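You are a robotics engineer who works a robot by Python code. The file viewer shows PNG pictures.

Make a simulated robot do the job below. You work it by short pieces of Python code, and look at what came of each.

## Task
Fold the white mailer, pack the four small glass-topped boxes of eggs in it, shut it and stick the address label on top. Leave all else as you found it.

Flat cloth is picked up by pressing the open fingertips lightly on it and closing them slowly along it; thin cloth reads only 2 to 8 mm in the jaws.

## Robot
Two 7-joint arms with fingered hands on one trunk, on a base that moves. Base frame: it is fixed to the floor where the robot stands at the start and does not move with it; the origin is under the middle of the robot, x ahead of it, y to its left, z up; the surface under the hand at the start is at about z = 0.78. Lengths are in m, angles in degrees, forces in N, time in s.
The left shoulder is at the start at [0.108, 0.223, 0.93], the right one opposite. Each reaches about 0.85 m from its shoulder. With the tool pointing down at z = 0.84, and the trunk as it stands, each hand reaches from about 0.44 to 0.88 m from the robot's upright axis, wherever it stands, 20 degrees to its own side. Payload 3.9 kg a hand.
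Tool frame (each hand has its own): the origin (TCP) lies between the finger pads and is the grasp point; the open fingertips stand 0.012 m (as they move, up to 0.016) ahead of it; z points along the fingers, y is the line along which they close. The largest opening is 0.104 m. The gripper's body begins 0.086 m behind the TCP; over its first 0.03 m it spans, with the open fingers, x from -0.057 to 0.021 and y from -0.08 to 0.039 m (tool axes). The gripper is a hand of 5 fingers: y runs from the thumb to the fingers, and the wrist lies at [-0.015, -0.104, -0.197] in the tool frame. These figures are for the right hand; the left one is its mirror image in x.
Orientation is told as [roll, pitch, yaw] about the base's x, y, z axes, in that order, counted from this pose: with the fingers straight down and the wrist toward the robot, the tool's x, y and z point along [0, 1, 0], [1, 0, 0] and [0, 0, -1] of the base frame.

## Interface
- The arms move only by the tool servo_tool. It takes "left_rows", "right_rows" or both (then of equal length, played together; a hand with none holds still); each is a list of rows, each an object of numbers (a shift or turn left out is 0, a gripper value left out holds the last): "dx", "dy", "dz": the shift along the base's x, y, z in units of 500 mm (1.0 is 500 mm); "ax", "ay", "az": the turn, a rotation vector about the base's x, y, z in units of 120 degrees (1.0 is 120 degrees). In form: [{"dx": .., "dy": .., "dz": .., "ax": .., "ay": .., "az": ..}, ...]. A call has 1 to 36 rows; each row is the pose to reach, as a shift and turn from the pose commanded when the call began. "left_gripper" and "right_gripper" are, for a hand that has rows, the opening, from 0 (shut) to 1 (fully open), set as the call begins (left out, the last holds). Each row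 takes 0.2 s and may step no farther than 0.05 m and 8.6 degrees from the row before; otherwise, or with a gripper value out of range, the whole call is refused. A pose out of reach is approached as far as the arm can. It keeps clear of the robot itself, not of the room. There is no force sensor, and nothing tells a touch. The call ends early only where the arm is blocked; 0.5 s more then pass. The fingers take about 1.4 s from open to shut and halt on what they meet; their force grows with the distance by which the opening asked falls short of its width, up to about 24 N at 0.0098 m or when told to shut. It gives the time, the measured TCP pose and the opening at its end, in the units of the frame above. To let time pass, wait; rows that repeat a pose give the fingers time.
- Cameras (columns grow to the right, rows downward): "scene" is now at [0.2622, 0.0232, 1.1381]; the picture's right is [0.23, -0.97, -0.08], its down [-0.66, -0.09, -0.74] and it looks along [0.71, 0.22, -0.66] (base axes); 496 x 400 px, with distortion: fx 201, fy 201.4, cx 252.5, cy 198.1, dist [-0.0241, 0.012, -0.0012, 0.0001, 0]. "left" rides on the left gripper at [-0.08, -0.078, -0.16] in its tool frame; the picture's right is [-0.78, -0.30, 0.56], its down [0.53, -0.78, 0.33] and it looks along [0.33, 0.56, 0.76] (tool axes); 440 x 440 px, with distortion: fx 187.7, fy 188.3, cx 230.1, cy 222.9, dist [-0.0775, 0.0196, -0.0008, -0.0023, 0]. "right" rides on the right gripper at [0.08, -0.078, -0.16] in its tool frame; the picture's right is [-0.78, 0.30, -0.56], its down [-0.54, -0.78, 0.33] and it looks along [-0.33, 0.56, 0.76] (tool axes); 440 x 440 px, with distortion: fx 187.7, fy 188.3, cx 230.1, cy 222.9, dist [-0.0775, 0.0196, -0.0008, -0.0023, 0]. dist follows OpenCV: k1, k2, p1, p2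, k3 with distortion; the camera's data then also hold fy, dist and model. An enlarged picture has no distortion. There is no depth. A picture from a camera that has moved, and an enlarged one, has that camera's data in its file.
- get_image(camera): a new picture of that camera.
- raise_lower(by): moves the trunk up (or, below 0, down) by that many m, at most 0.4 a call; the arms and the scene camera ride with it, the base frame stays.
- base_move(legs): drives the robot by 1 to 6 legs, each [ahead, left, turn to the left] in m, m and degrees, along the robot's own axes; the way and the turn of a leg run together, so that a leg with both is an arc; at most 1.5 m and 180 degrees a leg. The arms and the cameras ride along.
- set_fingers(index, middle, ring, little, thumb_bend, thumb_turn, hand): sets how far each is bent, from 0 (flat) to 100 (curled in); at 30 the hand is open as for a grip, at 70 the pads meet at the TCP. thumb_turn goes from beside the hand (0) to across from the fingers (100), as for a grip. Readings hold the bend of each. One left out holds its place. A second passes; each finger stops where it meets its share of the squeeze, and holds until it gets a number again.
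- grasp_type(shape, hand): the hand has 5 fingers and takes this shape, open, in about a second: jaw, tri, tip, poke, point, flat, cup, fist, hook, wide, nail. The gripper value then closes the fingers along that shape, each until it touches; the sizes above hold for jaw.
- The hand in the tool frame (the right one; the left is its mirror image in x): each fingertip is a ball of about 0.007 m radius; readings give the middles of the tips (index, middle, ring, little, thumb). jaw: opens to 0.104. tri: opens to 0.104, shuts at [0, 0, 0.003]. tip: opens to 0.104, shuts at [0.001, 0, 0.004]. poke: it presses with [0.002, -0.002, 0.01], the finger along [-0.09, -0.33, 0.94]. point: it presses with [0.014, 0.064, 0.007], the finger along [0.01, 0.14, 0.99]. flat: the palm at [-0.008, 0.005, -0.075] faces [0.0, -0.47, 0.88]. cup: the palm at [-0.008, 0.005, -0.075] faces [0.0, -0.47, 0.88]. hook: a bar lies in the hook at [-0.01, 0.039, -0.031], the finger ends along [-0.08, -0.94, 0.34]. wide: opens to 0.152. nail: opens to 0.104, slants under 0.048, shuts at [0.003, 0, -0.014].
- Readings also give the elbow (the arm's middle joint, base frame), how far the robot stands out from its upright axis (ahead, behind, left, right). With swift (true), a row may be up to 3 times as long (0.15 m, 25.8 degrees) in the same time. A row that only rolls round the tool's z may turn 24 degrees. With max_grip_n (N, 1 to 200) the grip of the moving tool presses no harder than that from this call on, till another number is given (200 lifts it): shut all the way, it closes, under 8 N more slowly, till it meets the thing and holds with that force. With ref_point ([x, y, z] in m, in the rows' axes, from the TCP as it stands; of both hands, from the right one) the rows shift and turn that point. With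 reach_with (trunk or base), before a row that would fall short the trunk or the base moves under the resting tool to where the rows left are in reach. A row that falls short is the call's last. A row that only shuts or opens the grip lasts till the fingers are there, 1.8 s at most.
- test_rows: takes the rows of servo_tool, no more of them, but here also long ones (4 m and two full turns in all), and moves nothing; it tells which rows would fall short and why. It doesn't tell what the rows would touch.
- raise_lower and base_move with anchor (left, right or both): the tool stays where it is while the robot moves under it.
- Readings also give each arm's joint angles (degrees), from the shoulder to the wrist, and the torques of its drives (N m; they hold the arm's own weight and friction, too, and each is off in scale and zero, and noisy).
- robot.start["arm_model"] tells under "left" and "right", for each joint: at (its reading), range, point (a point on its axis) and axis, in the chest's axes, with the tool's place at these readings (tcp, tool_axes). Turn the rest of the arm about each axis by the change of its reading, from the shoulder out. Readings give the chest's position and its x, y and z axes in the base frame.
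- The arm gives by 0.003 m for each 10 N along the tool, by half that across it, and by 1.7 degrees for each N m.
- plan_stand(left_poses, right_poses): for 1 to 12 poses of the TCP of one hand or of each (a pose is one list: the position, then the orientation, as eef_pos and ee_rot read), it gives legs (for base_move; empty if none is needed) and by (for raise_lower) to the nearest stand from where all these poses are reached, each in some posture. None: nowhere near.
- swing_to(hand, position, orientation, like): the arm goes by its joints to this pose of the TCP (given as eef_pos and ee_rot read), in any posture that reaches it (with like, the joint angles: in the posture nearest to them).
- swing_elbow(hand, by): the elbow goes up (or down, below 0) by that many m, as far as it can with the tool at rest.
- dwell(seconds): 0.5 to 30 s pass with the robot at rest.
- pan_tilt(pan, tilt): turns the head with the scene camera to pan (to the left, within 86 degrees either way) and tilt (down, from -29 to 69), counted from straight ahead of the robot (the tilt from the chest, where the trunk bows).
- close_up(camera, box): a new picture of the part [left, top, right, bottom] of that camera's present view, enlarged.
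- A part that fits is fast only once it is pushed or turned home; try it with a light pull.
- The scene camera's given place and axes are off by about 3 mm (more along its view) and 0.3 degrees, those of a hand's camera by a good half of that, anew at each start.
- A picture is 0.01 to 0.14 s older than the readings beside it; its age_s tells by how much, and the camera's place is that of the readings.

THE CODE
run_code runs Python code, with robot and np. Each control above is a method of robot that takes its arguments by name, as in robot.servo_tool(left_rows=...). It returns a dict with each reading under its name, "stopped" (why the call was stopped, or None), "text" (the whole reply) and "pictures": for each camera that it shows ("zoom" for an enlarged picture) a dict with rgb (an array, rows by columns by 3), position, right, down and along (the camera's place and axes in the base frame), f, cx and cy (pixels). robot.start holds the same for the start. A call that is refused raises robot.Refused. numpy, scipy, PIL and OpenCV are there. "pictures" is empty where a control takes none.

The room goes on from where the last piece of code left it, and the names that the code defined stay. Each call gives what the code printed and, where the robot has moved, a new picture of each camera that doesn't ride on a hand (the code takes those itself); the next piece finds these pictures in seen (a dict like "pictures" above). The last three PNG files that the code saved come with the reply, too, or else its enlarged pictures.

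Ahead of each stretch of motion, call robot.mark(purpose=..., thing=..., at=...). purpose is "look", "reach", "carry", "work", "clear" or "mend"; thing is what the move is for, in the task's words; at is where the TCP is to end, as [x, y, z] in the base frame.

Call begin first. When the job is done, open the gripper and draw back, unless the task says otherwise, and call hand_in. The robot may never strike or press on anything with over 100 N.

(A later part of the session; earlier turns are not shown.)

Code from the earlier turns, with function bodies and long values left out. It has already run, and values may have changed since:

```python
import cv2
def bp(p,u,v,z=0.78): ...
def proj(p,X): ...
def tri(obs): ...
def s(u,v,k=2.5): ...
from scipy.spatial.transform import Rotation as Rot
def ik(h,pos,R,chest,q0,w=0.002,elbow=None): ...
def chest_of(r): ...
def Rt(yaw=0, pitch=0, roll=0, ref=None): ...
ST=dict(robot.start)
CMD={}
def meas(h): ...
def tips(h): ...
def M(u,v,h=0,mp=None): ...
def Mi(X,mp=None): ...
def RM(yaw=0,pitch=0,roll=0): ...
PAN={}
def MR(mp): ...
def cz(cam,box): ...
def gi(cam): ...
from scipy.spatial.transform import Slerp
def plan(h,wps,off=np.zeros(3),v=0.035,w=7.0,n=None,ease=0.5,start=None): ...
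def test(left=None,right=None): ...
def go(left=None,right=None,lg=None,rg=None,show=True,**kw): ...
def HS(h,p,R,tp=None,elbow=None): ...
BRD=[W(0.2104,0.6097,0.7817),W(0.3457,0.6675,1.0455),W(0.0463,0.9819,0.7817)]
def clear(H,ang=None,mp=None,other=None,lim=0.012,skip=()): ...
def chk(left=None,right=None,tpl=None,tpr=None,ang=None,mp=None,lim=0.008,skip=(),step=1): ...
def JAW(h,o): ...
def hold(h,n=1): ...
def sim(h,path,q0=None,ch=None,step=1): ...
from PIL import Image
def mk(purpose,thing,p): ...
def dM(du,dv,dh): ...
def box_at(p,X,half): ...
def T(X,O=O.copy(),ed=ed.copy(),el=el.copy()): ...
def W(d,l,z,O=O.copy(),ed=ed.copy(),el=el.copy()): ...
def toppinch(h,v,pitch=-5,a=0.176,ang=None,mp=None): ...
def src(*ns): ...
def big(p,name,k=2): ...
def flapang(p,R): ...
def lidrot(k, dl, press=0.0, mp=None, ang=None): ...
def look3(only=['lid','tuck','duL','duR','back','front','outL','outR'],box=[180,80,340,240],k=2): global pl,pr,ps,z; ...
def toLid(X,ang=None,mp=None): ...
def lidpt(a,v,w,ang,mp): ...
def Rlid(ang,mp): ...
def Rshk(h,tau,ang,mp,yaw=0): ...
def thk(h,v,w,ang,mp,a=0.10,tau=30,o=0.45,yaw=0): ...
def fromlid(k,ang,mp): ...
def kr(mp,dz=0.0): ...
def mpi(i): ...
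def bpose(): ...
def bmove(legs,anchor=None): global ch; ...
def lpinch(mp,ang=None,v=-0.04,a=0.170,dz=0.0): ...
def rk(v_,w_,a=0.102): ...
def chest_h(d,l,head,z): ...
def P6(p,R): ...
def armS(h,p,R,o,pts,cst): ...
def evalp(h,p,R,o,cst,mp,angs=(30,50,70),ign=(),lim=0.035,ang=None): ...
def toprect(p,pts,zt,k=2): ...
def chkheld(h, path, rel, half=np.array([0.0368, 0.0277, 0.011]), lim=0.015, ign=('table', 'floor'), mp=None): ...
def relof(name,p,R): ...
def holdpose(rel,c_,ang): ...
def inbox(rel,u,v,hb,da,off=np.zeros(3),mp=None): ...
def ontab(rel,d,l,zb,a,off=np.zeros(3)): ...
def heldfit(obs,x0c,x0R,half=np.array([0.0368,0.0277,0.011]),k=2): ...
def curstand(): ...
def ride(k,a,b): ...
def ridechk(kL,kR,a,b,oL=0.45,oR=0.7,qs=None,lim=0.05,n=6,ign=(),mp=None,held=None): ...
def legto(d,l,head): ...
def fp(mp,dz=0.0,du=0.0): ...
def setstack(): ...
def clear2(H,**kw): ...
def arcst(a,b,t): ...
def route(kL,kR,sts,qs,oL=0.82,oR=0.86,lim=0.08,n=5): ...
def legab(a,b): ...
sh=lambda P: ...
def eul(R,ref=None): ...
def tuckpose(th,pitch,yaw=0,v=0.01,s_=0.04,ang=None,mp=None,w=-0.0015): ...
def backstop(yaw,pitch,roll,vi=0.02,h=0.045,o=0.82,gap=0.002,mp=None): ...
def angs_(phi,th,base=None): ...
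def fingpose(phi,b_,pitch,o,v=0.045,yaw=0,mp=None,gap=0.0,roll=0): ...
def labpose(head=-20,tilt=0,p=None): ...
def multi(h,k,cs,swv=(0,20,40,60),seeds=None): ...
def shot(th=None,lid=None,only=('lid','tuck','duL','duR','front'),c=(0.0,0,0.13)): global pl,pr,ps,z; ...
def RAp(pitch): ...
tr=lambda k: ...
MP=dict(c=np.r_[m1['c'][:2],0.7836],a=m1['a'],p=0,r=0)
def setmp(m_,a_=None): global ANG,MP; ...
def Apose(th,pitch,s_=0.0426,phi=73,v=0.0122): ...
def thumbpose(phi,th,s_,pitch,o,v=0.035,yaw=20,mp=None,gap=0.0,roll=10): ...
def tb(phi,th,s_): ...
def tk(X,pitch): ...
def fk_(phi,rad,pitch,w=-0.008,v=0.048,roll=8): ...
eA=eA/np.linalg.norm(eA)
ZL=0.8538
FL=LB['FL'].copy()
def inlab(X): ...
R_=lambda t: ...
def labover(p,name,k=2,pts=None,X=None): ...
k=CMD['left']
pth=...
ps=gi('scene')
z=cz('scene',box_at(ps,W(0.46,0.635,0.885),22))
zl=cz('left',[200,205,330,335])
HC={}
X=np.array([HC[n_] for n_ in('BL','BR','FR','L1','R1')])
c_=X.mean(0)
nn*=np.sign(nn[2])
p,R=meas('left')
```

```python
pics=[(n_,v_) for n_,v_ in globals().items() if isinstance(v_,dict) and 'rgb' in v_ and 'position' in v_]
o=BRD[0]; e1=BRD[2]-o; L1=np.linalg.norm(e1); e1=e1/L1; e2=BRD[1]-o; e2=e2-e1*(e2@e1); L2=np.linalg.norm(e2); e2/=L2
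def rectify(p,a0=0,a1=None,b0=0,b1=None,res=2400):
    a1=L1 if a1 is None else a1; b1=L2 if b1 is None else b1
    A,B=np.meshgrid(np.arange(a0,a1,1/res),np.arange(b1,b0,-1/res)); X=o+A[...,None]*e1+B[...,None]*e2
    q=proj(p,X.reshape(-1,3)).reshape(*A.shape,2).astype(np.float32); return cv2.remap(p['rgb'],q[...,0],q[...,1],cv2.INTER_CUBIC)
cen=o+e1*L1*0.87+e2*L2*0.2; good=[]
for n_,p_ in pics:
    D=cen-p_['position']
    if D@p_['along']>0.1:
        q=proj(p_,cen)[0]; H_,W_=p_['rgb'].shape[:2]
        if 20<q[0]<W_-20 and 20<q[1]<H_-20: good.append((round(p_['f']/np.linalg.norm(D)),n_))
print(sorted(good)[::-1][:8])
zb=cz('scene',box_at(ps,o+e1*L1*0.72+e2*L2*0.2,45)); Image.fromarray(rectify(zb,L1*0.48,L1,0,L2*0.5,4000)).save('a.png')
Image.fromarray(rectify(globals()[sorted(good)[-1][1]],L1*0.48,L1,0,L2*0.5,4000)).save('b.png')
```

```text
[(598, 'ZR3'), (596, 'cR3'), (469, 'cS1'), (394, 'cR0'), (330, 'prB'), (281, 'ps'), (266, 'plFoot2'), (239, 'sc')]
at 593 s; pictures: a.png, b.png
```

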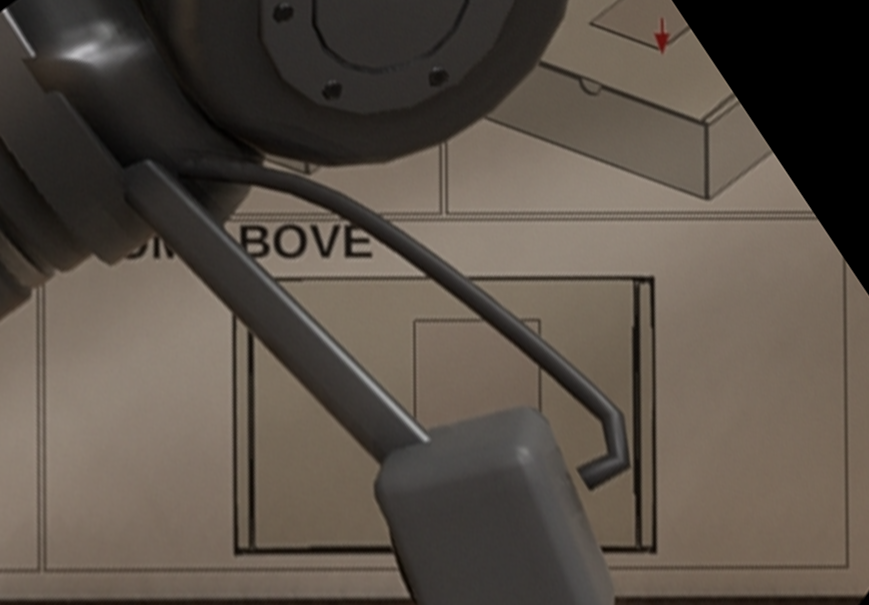

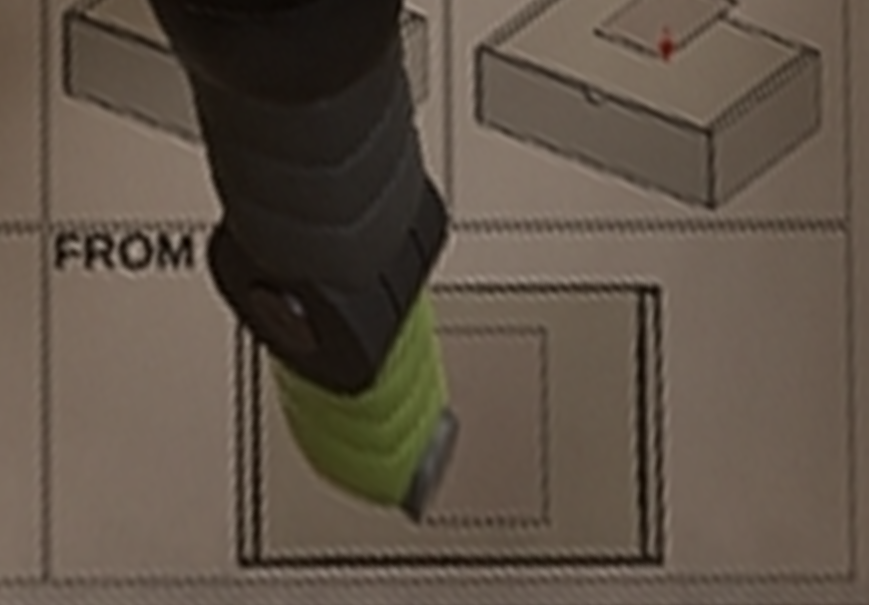

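```python
p,R=meas('left')
def labframe(HC):
    ea=(HC['BR']-HC['FR'])/np.linalg.norm(HC['BR']-HC['FR'])+(HC['BL']-HC['L1'])/np.linalg.norm(HC['BL']-HC['L1']); eb=HC['BR']-HC['BL']; eb/=np.linalg.norm(eb)
    ea=ea-eb*(ea@eb); ea/=np.linalg.norm(ea); return (HC['BL']+HC['BR'])/2,np.c_[ea,-eb,np.cross(ea,-eb)]
Cf,FLb=labframe(HC); CfT=(Cf-p)@R; FT=R.T@FLb
print('TCP in label frame (from far edge centre)',((p-Cf)@FLb).round(4)); print(((tips('left')-Cf)@FLb).round(4))
def lidh(u): return 0.0765+(0.0792-u)/0.1593*(0.0716-0.0765)
def laypose(tau,hf,uf=0.057,vf=-0.0195,yaw=0):
    F=MR(MP)@Rot.from_euler('z',yaw,degrees=True).as_matrix()@Rot.from_euler('y',tau,degrees=True).as_matrix(); Rh=F@FT.T
    return M(uf,vf,lidh(uf)+hf)-Rh@CfT,Rh
def labpts(k): return k[0]+(CfT+np.array([[0,0.038,0],[0,-0.038,0],[-0.114,-0.038,0],[-0.114,0.038,0],[-0.057,-0.038,0],[0,0,0]])@FT.T)@k[1].T
for tau in(15,20,25,30):
    k=laypose(tau,0.0); H_=HS('left',*k); Xm=Mi(H_[1]); low=Xm[:,2]-H_[2]-0.075; i=np.argmin(low)
    D,o_=multi('left',k,chest_of(ST),swv=(40,70),seeds=[(30,-70,-50)])
    print(tau,'TCP',Mi(k[0]).round(3),'lowest',H_[0][i],low[i].round(3),Xm[i].round(3),'D %.2f'%D,[(q_.round(0).astype(int).tolist(),T(p_[3]).round(2).tolist()) for _,q_,_,p_ in o_])
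kH=laypose(22,0.025); sl=Slerp([0,1],Rot.from_matrix([R,kH[1]])); print('turn',np.degrees(np.linalg.norm(Rot.from_matrix(kH[1]@R.T).as_rotvec())))
wpsC=[(W(0.385,0.598,0.915),sl(0.05).as_matrix()),(W(0.31,0.545,0.955),sl(0.35).as_matrix()),(W(0.20,0.485,0.955),sl(0.75).as_matrix()),kH]
pL=plan('left',wpsC,v=0.03,w=6,start=(p,R)); print(len(pL)); sim('left',pL,step=3)
chk(left=pL,lim=0.03)
for i,k in enumerate(pL):
    X=labpts(k); c_=clear2((['lab']*len(X),X,np.zeros(len(X))),lim=0.03,other=HS('right',*meas('right')))
    if c_: print(i,c_)
```

```text
TCP in label frame (from far edge centre) [-0.1044  0.0131  0.0033]
[[-0.0978  0.0225  0.0017]
 [-0.1066  0.0097 -0.0102]
 [-0.1183 -0.0028 -0.0126]
 [-0.1352 -0.0061 -0.0218]
 [-0.1023  0.0114  0.0047]]
15 TCP [-0.043 -0.006  0.106] lowest little 0.007 [-0.087 -0.019  0.09 ] D 0.28 [([65, 33, -93, 135, 35, -115, -138], [0.01, 0.2, 1.05])]
20 TCP [-0.04  -0.006  0.115] lowest littleT 0.02 [-0.078 -0.026  0.102] D 0.28 [([67, 33, -89, 134, 43, -115, -140], [0.01, 0.2, 1.06])]
25 TCP [-0.036 -0.006  0.123] lowest middle 0.03 [-0.052  0.     0.113] D 0.30 [([69, 33, -85, 132, 51, -115, -143], [0.02, 0.2, 1.07])]
30 TCP [-0.032 -0.006  0.131] lowest middleT 0.038 [-0.04 -0.01  0.12] D 0.31 [([71, 33, -82, 129, 59, -115, -146], [0.02, 0.2, 1.08])]
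turn 60.43256255513331
14
0 [  74.   12.  -99.   75.   24.  -42. -109.] [0.07 0.31 1.08] 
3 [  84.   21. -101.   96.   36.  -55. -115.] [0.07 0.25 1.13] 
6 [  93.   27. -104.  111.   50.  -69. -124.] [0.06 0.22 1.18] 
9 [  99.   30. -108.  123.   60.  -82. -128.] [0.05 0.21 1.21] 
12 [ 100.   29. -113.  133.   64.  -92. -126.] [0.05 0.21 1.22] 
13 [ 100.   28. -114.  135.   65.  -93. -126.] [0.05 0.22 1.22] 
min elbow l 0.207
0 {'L': {'board:palm': 14, 'bar:indexT': 30}}
1 {'L': {'board:palm': 20}}
2 {'L': {'board:palm': 28, 'board:little': 24}}
end q {'left': array([ 100.,   28., -114.,  135.,   65.,  -93., -126.]), 'right': array([  86.,   59., -103.,  130.,   94.,  -20.,  -21.])}
0 {'printer:lab': 17}
12 {'lid:lab': 28}
13 {'lid:lab': 24}
at 593 s; pictures: none, as the robot has not moved
```

```python
offL=CMD['left'][0]-meas('left')[0]; offR=CMD['right'][0]-meas('right')[0]
pL=plan('left',[(p_+offL*[1,1,0],R_) for p_,R_ in wpsC],v=0.03,w=6)
kD=laypose(22,-0.016,uf=0.053)
def presspose(u,v,gap,yaw=80,pitch=-10,roll=0):
    R=RM(yaw,pitch,roll); J=np.array(ST['right_fingertips'])@R.T; i=np.argmin(J[:,2]); c_=J[[0,1,4]].mean(0)
    X=M(u,v,lidh(u)+0.007+gap); return np.r_[X[:2]-c_[:2],X[2]-J[i,2]],R
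kP=presspose(0.04,-0.02,0.0); print(Mi(kP[0]+np.array(ST['right_fingertips'])@kP[1].T).round(4))
qh=ik('left',*kD,chest_of(ST),np.array([100,28,-114,135,65,-93,-126.]))
qr=ik('right',*kP,chest_of(ST),np.array(ST['right_joint angles'])); print(qh[0].round(0),qr[0].round(0),T(qr[3][3]))
HLs=HS('left',*kD,None,qh[3][3]); print(clear2(HS('right',*kP,None,qr[3][3]),lim=0.06,other=HLs,skip=tuple(PAN))); print(clear(HLs,lim=0.02))
t_=test(left=pL+[(kD[0]+offL,kD[1])],right=hold('right',len(pL)-2)+[(kP[0]+[0,0,0.05]+offR,kP[1])]*2+[(kP[0]+offR,kP[1])])
```

```text
[[ 0.0338 -0.0123  0.0843]
 [ 0.0502 -0.0152  0.0856]
 [ 0.066  -0.0175  0.0881]
 [ 0.0817 -0.022   0.1006]
 [ 0.036  -0.0324  0.0823]]
[  95.   27. -118.  133.   58.  -92. -123.] [  84.   18. -104.   91.   86.  -27.   -6.] [0.1176 0.8821 1.1325]
{'blue:indexT': 56, 'blue:thumbT': 54, 'red:index': 44, 'red:indexT': 35, 'red:middle': 51, 'red:middleT': 44, 'red:ringT': 56, 'red:thumb': 42, 'red:thumbT': 33, 'black:thumbT': 53, 'hand:cam': 34, 'hand:index': 57, 'hand:indexT': 60}
{'front:middle': 16, 'front:ring': 12, 'front:little': 9, 'front:littleT': 10, 'lid:index': 18, 'lid:indexT': 16, 'lid:middle': 9, 'lid:middleT': 9, 'lid:ring': 10, 'lid:ringT': 12, 'lid:little': 12, 'lid:littleT': 10, 'tuck:middle': 17, 'tuck:ring': 15, 'tuck:little': 14, 'tuck:littleT': 13}
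every row is in reach
left fingertips at the last pose, as now bent (base frame): [[0.507, 0.153, 0.88], [0.491, 0.145, 0.873], [0.476, 0.136, 0.874], [0.457, 0.138, 0.872], [0.5, 0.145, 0.885]]
right fingertips at the last pose, as now bent (base frame): [[0.57, 0.123, 0.868], [0.585, 0.115, 0.869], [0.601, 0.109, 0.872], [0.614, 0.102, 0.884], [0.567, 0.103, 0.866]]
at 593 s; pictures: scene
```

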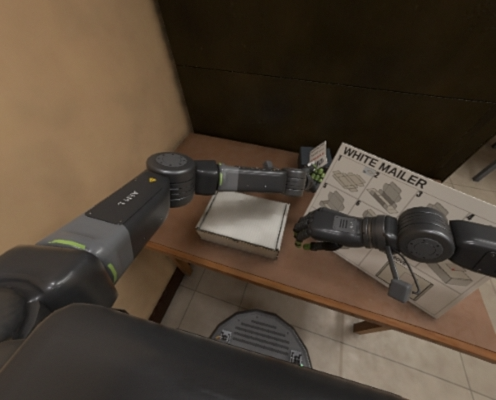

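```python
mk('carry','address label',kD[0])
r=go(left=pL); print(ST['left_bend'])
ps=gi('scene'); pl=gi('left'); pr=gi('right')
k=meas('left'); X=labpts(k)[:4]; print(Mi(X).round(4))
zl=cz('left',[190,170,370,350]); labover(zl,'b.png',X=X)
zr=cz('right',box_at(pr,M(0,-0.02,0.11),70)); labover(zr,'c.png',X=X)
z=cz('scene',box_at(ps,M(0,-0.02,0.1),45)); labover(z,'a.png',X=X)
```

```text
left T [0.1222 0.4494 0.9285] err mm [-4.6  5.8  1.9] deg [-1.  -0.  -0.2] w 0.0001 elb [0.05 0.21 1.22] q [ 100   29 -114  135   64  -93 -125]
right T [0.0749 0.623  0.9392] err mm [-10.5   0.1  -5.8] deg [-1.2  0.1  0.1] w 0.0042 elb [0.   1.08 1.16] q [  85   60 -105  132   88  -20  -17]
t 595.9 
[64.0, 71.0, 72.0, 72.0, 73.0, 100.0]
[[ 0.057   0.0171  0.1028]
 [ 0.0568 -0.0588  0.104 ]
 [-0.0491 -0.0578  0.1462]
 [-0.0489  0.0182  0.145 ]]
at 596 s; pictures: scene, b.png, c.png, a.png
```

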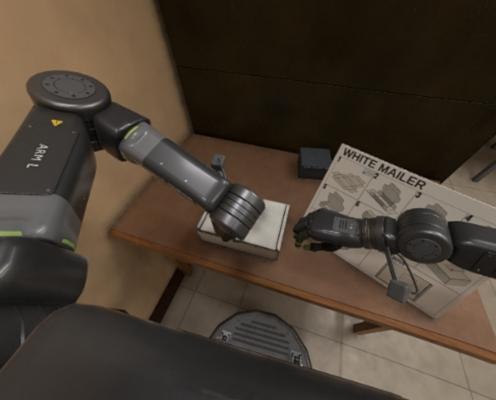

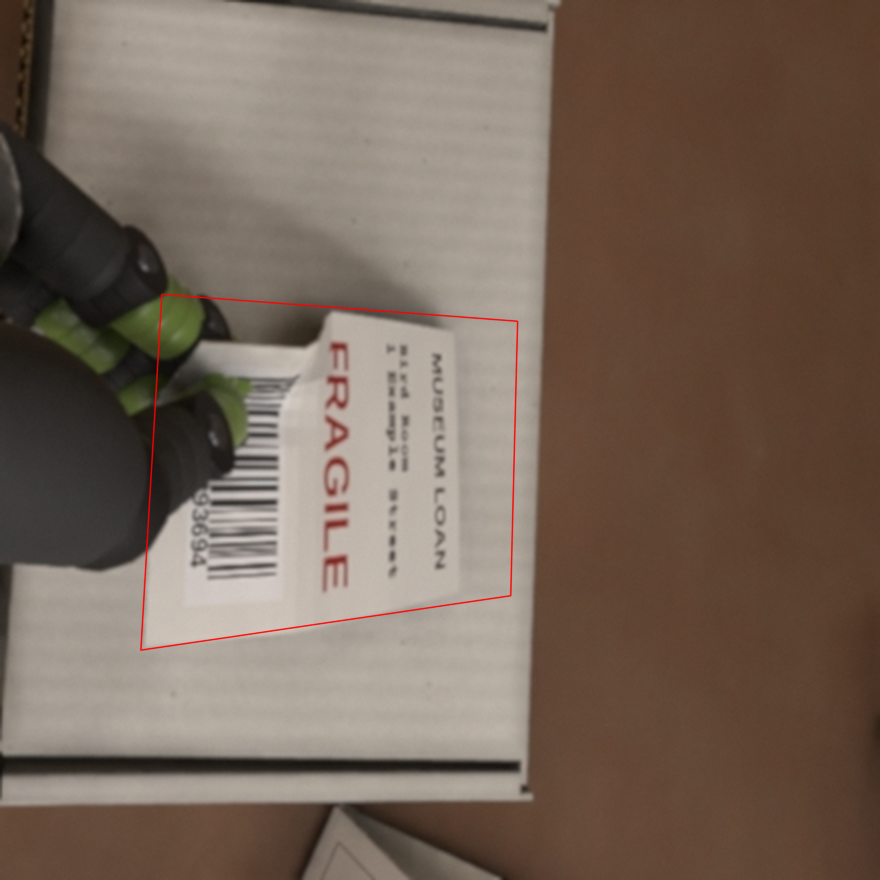

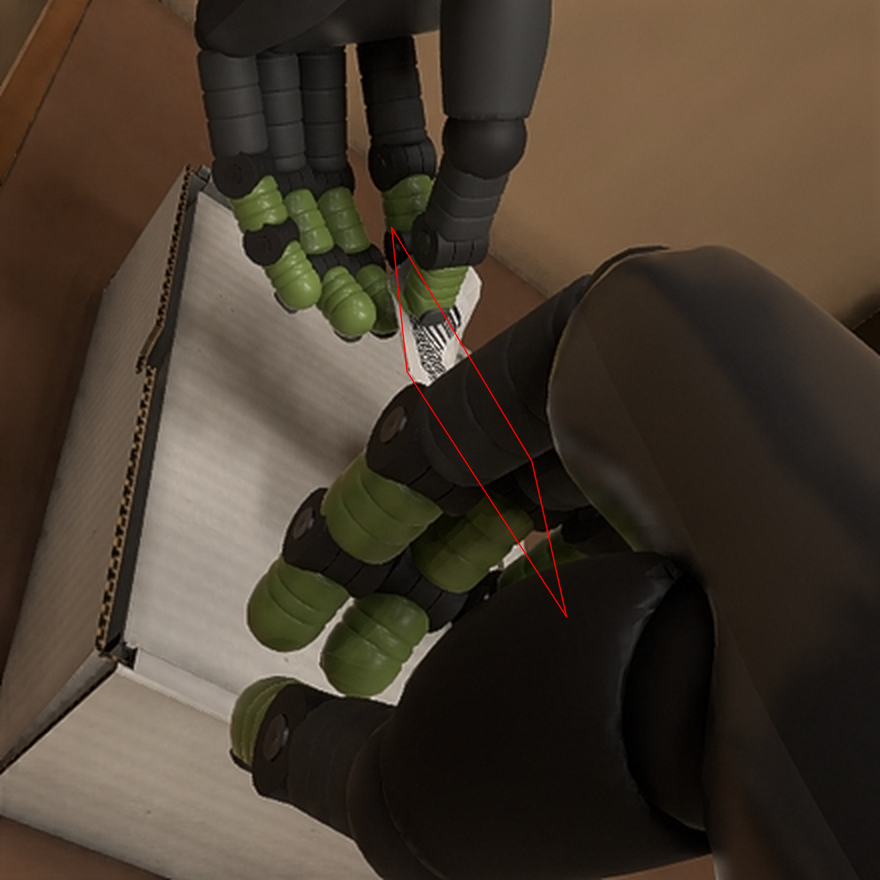

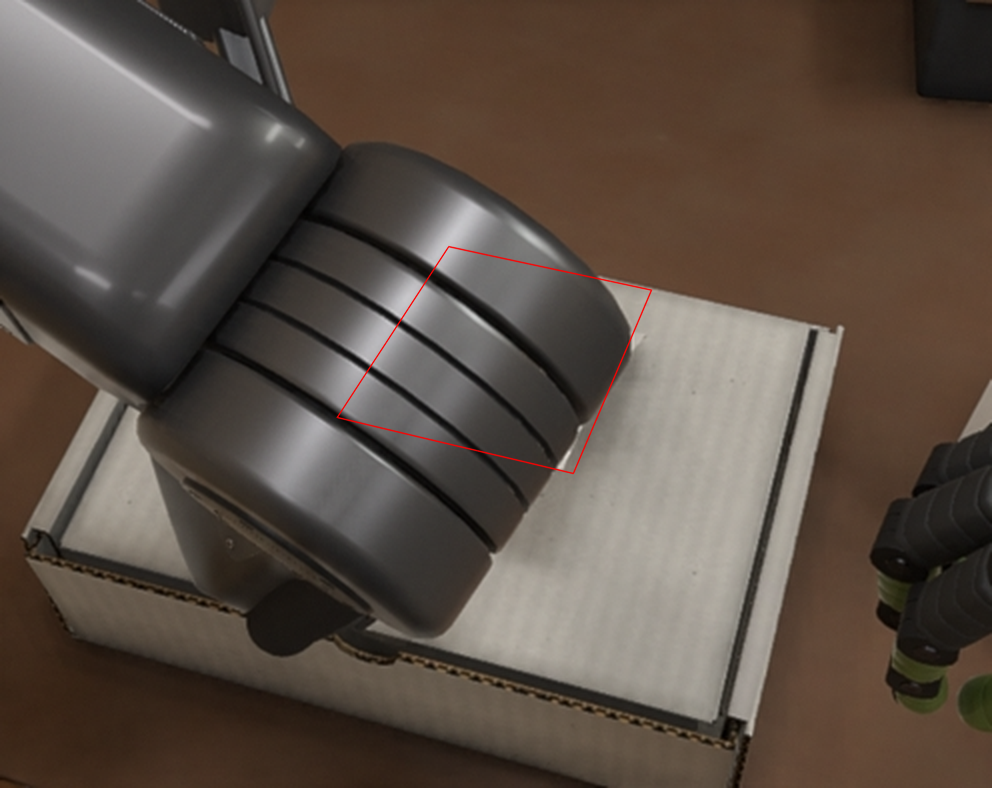

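```python
zl=cz('left',[205,215,305,315]); big(zl,'b.png',2); z2=cz('scene',box_at(ps,M(0.02,-0.055,0.1),16)); big(z2,'a.png',2)
print(Mi(zl['position']))
zl0=cz('left',[190,170,370,350])
X,res=tri([(zl0,*s(459,596,2)),(z,*s(645,335,2))]); print('BR',Mi(X).round(4),res,lidh(Mi(X)[0]))
for n_,q_ in[('BL',(453,331)),('BR',(459,596)),('lid back left',(546,32)),('lid back right',(520,758))]: print(n_,Mi(bp(zl0,*s(*q_,2),0.7836+0.076)).round(4))
```

```text
[-0.0669  0.0148  0.3341]
BR [ 0.0442 -0.061   0.0961] [0.0015, 0.0015] 0.07542278140231282
BL [0.0501 0.0131 0.076 ]
BR [ 0.0551 -0.0682  0.076 ]
lid back left [0.0783 0.1117 0.076 ]
lid back right [ 0.0767 -0.1168  0.076 ]
at 596 s; pictures: b.png, a.png
```

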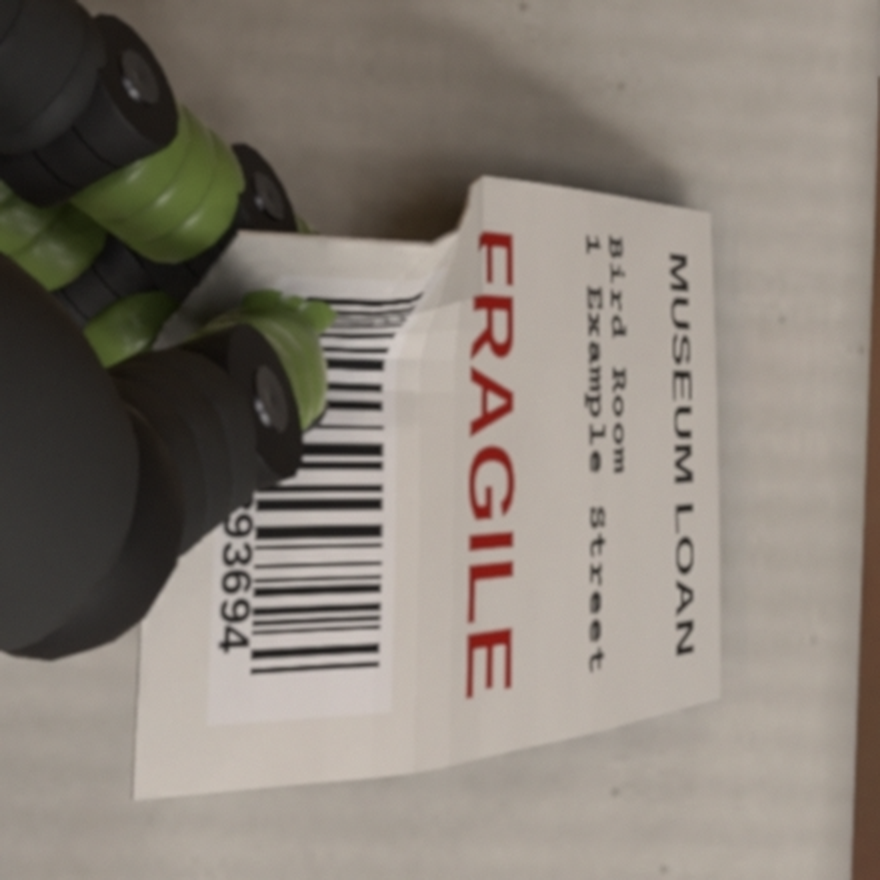

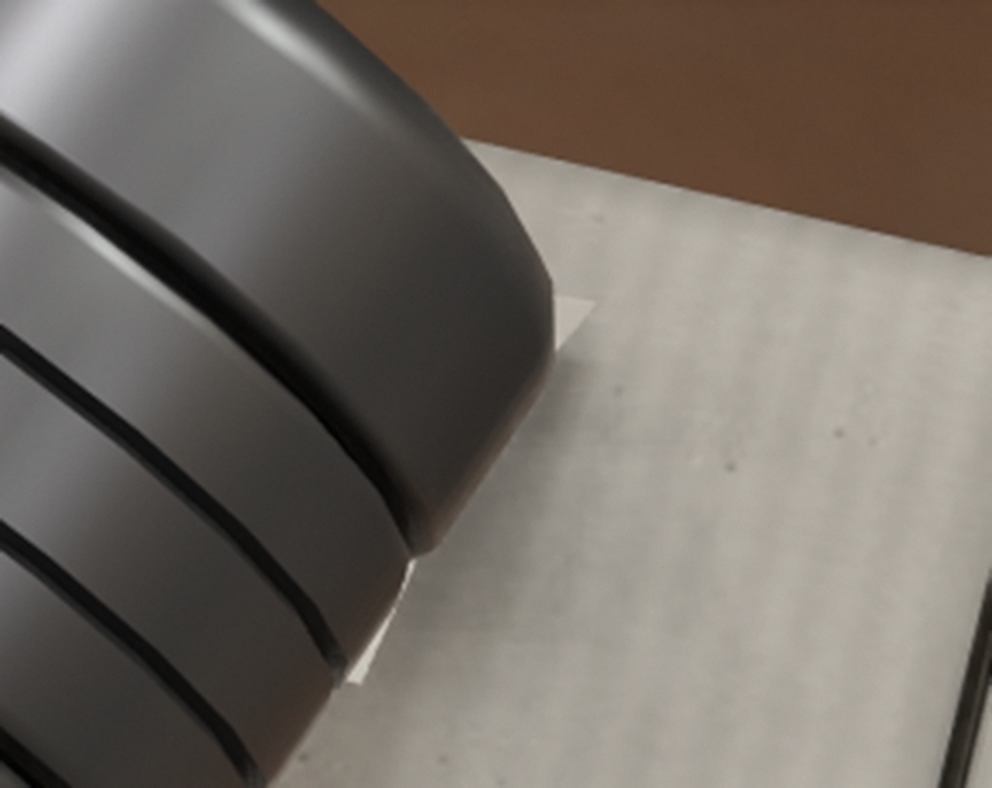

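```python
offL=CMD['left'][0]-meas('left')[0]; offR=CMD['right'][0]-meas('right')[0]
RL=Rot.from_rotvec(MR(MP)@np.array([np.radians(3),0,0])).as_matrix()@CMD['left'][1]
print(Mi(meas('left')[0]))
pL=plan('left',[(M(-0.031,-0.003,0.139)+offL,RL),(M(-0.036,-0.003,0.120)+offL,RL),(M(-0.0425,-0.003,0.104)+offL,RL)],v=0.010)
JR=np.array(ST['right_fingertips']); print(JR.round(4))
def presspose(u,v,gap,yaw=85,pitch=3,roll=5):
    R=RM(yaw,pitch,roll); J=JR@R.T; i=np.argmin(J[:,2]); c_=J[1]
    X=M(u,v,lidh(u)+0.007+gap); return np.r_[X[:2]-c_[:2],X[2]-J[i,2]],R
kP=presspose(0.044,-0.014,0.0); print(Mi(kP[0]+JR@kP[1].T).round(4))
pR=plan('right',[(M(0.0,-0.14,0.15)+offR,Rt(85,-14,2)),(kP[0]+dM(0,-0.03,0.045)+offR,kP[1]),(kP[0]+dM(0,0,0.022)+offR,kP[1])],v=0.028)
print(len(pL),len(pR))
chk(left=[(p_-offL,R_) for p_,R_ in pL],right=[(p_-offR,R_) for p_,R_ in pR],lim=0.03,skip=('tuck','duL','duR','lid','front'))
print(clear(HS('left',pL[-1][0]-offL,RL),lim=0.012))
t_=test(left=pL,right=pR)
```

```text
[-0.0388 -0.0067  0.1449]
[[ 0.0057  0.0091  0.0041]
 [-0.0109  0.0093  0.0028]
 [-0.0269  0.0102  0.0004]
 [-0.0431  0.0107 -0.0122]
 [ 0.0001 -0.0104  0.0027]]
[[ 0.0274 -0.0127  0.0826]
 [ 0.044  -0.014   0.0824]
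 [ 0.0602 -0.0145  0.0834]
 [ 0.0774 -0.0149  0.0945]
 [ 0.0314 -0.0326  0.0845]]
6 10
9 {'L': {'hand:wrist': 27}, 'R': {'back:ringT': 29}}
end q {'left': array([  95.,   25., -119.,  131.,   59.,  -94., -123.]), 'right': array([  89.,   11., -104.,   81.,  105.,  -44.,  -18.])}
{'front:little': 11, 'front:littleT': 11, 'lid:littleT': 11}
every row is in reach
left fingertips at the last pose, as now bent (base frame): [[0.508, 0.157, 0.879], [0.493, 0.148, 0.875], [0.477, 0.14, 0.873], [0.459, 0.142, 0.872], [0.501, 0.149, 0.885]]
right fingertips at the last pose, as now bent (base frame): [[0.564, 0.123, 0.888], [0.58, 0.117, 0.887], [0.597, 0.112, 0.889], [0.612, 0.108, 0.9], [0.563, 0.103, 0.89]]
at 596 s; pictures: scene
```

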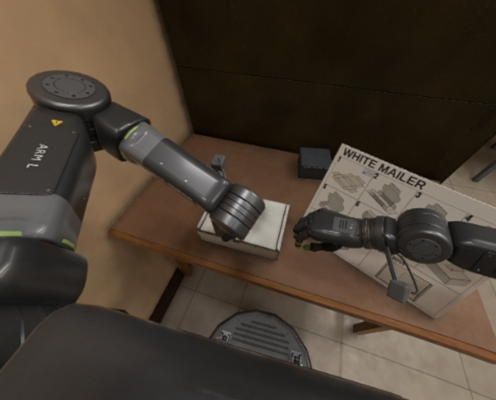

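```python
mk('carry','address label',pL[-1][0])
r=go(left=pL,right=pR); print(ST['left_bend'],Mi(meas('left')[0]),Mi(tips('right')).round(4))
ps=gi('scene'); pl=gi('left'); pr=gi('right')
XT=np.array([M(u_,v_,lidh(u_)) for u_,v_ in[(0.057,0.0186),(0.057,-0.0576),(-0.057,-0.0576),(-0.057,0.0186)]])
zl=cz('left',[170,170,370,370]); labover(zl,'b.png',X=XT,pts=tips('right'))
zr=cz('right',box_at(pr,M(0,-0.02,0.085),90)); labover(zr,'c.png',X=XT)
```

```text
left T [0.1191 0.4464 0.8859] err mm [-4.1  5.   0.2] deg [-1.1  0.  -0.1] w 0.0001 elb [0.06 0.23 1.19] q [  95   25 -119  132   58  -94 -123]
right T [0.1934 0.4632 0.8943] err mm [-11.1   0.2  -3.7] deg [-1.   0.3  0.2] w 0.0042 elb [0.13 0.84 1.17] q [  90   11 -103   82  104  -45  -16]
t 599.0 
[64.0, 71.0, 72.0, 72.0, 72.0, 100.0] [-0.0418 -0.0036  0.1023] [[ 0.0268 -0.0129  0.1065]
 [ 0.0434 -0.0141  0.1063]
 [ 0.0596 -0.0145  0.1073]
 [ 0.0768 -0.0147  0.1184]
 [ 0.0308 -0.0327  0.1088]]
at 599 s; pictures: scene, b.png, c.png
```

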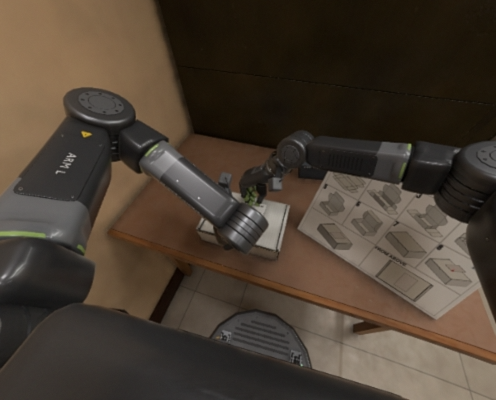

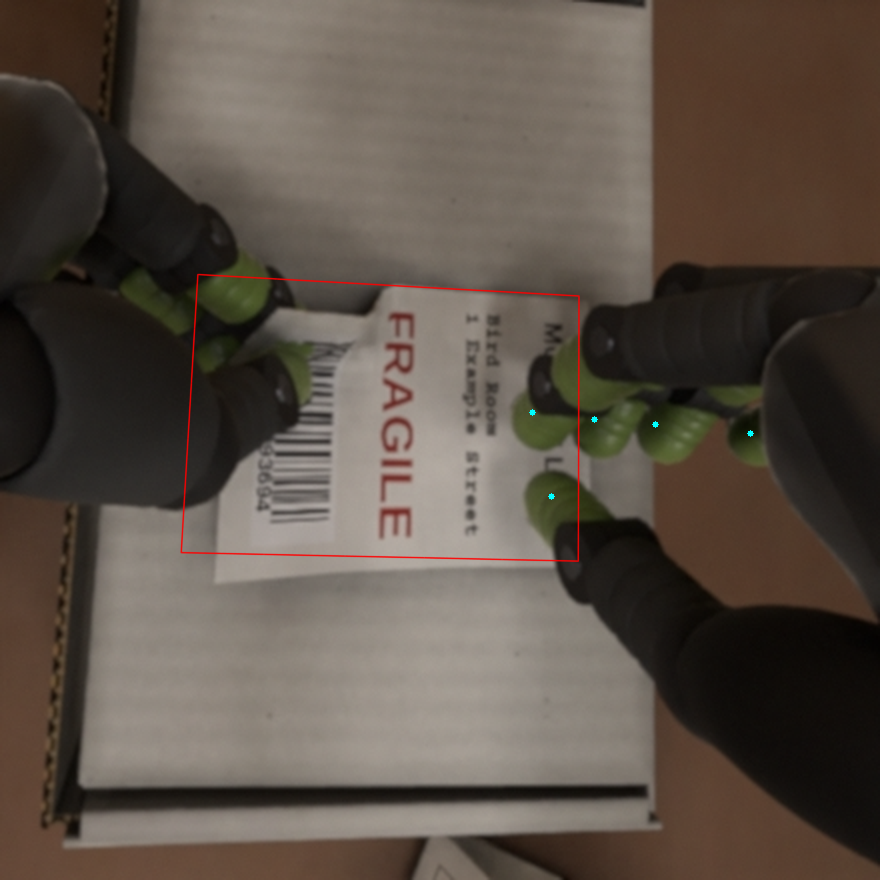

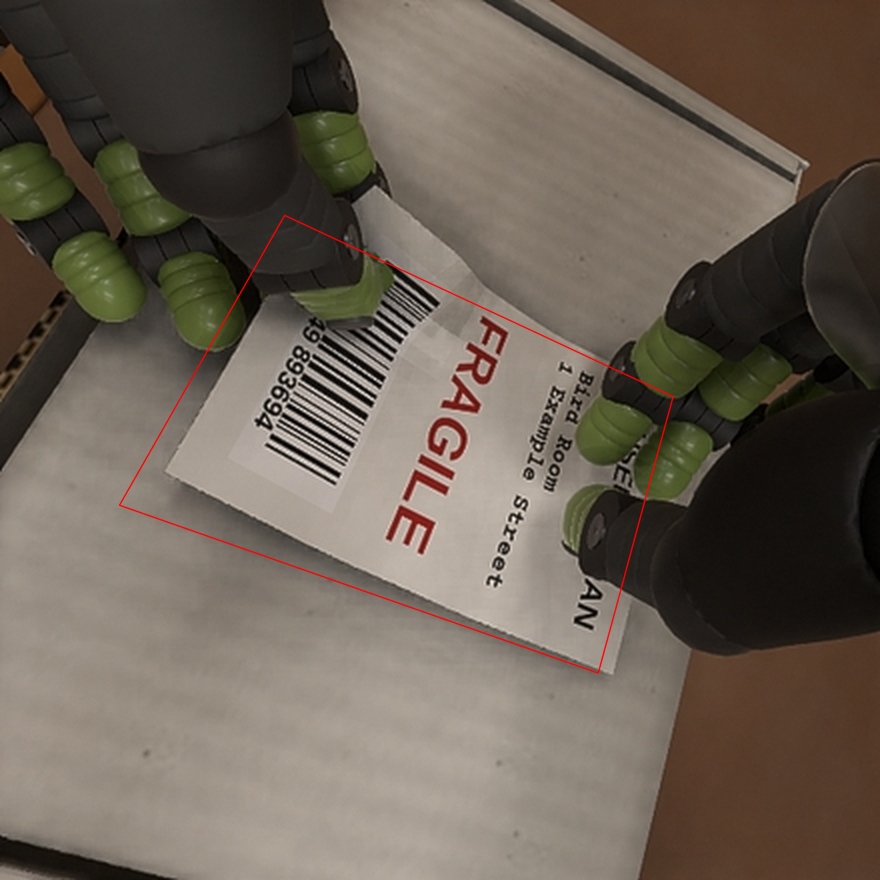

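```python
offR=CMD['right'][0]-meas('right')[0]
kP=presspose(0.044,-0.014,-0.005)
pth=plan('right',[(kP[0]+offR,kP[1])],v=0.009)
mk('work','address label',kP[0])
r=go(right=pth); print(Mi(tips('right')).round(4),ST['right_bend'])
ps=gi('scene'); pl=gi('left'); pr=gi('right')
zl=cz('left',[170,170,370,370]); labover(zl,'b.png',X=XT)
zr=cz('right',box_at(pr,M(0,-0.02,0.085),100)); labover(zr,'c.png',X=XT)
```

```text
left T [0.1189 0.4465 0.8857] err mm [-4.3  5.  -0. ] deg [-1.1 -0.2 -0.2] w 0.0001 elb [0.06 0.23 1.19] q [  95   25 -119  132   58  -94 -123]
right T [0.1928 0.4616 0.8692] err mm [-11.8   2.    0.2] deg [-0.9 -0.1  0.3] w 0.0038 elb [0.12 0.83 1.15] q [  87   10 -104   80  102  -44  -18]
t 600.4 
[[ 0.0266 -0.0124  0.0819]
 [ 0.0423 -0.0154  0.0814]
 [ 0.059  -0.0128  0.0824]
 [ 0.0762 -0.013   0.0936]
 [ 0.0303 -0.0311  0.0836]] [70.0, 71.0, 69.0, 69.0, 69.0, 100.0]
at 600 s; pictures: scene, b.png, c.png
```

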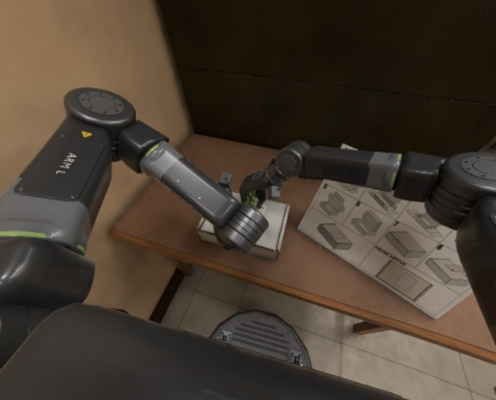

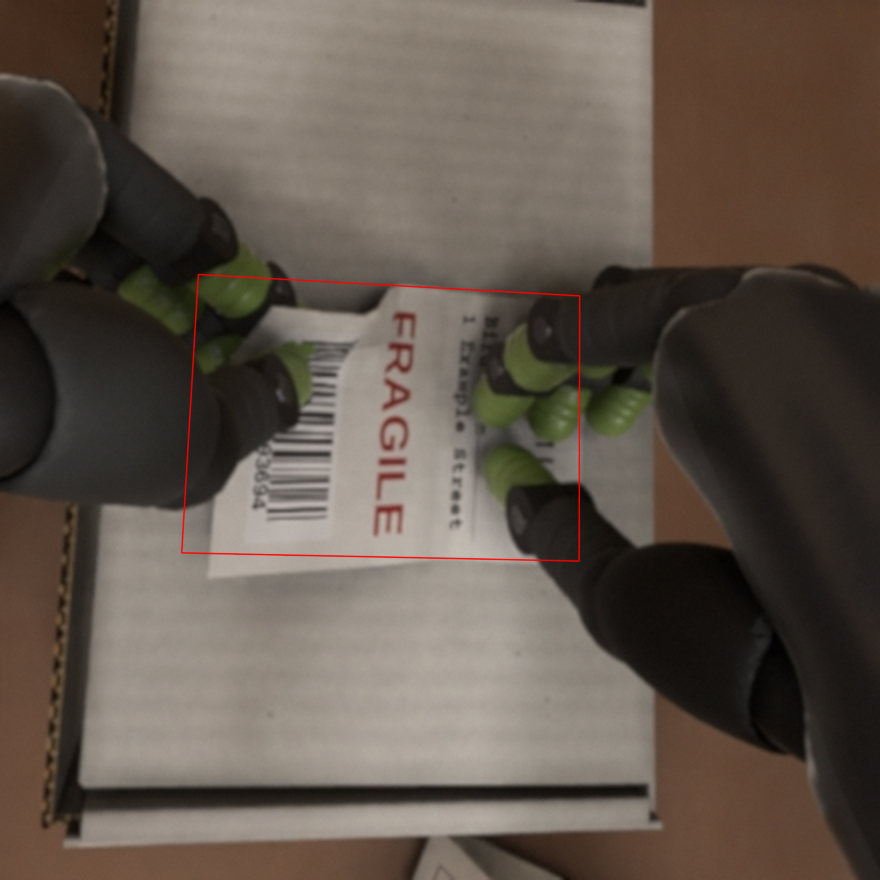

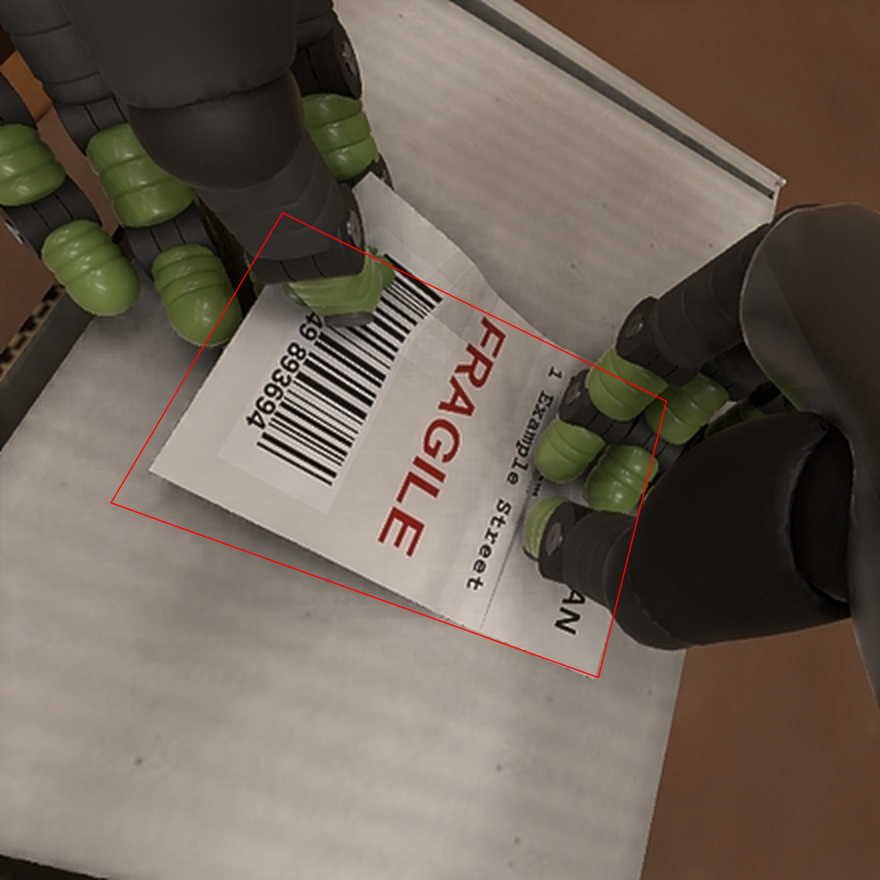

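```python
k=CMD['left']
pL=hold('left',2)+plan('left',[(k[0]+dM(-0.02,0.003,0.001),k[1]),(k[0]+dM(-0.045,0.012,0.012),k[1])],v=0.012)
print(clear(HS('left',*meas('left'),JAW('left',0.17)),lim=0.012)); t_=test(left=pL)
if 'every row is in reach' in t_:
    mk('clear','address label',pL[-1][0])
    r=go(left=pL,lg=0.17,max_grip_n=200)
    ps=gi('scene'); pl=gi('left'); pr=gi('right')
    zl=cz('left',[190,150,410,370]); labover(zl,'b.png',X=XT)
    zr=cz('right',box_at(pr,M(0,-0.02,0.085),100)); labover(zr,'c.png',X=XT)
```

```text
{'front:ring': 4, 'front:little': 6, 'front:littleT': 2, 'lid:middle': 6, 'lid:middleT': 5, 'lid:ring': 1, 'lid:ringT': 0, 'lid:little': 10, 'lid:littleT': 4, 'tuck:ring': 6, 'tuck:ringT': 11, 'tuck:little': 11, 'tuck:littleT': 6}
every row is in reach
left fingertips at the last pose, as now bent (base frame): [[0.468, 0.18, 0.892], [0.451, 0.171, 0.887], [0.437, 0.163, 0.885], [0.418, 0.166, 0.884], [0.461, 0.172, 0.898]]
left T [0.0731 0.4373 0.8964] err mm [-5.3  3.5 -1.3] deg [-1.1 -0.2 -0.2] w 0.0177 elb [0.06 0.23 1.19] q [  94   25 -119  141   58  -98 -115]
right T [0.1952 0.4638 0.8705] err mm [-10.2  -0.8   1.5] deg [-0.9 -0.2  0.2] w 0.0021 elb [0.12 0.83 1.15] q [  87   10 -104   80  102  -44  -17]
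t 603.6
at 604 s; pictures: scene, b.png, c.png
```

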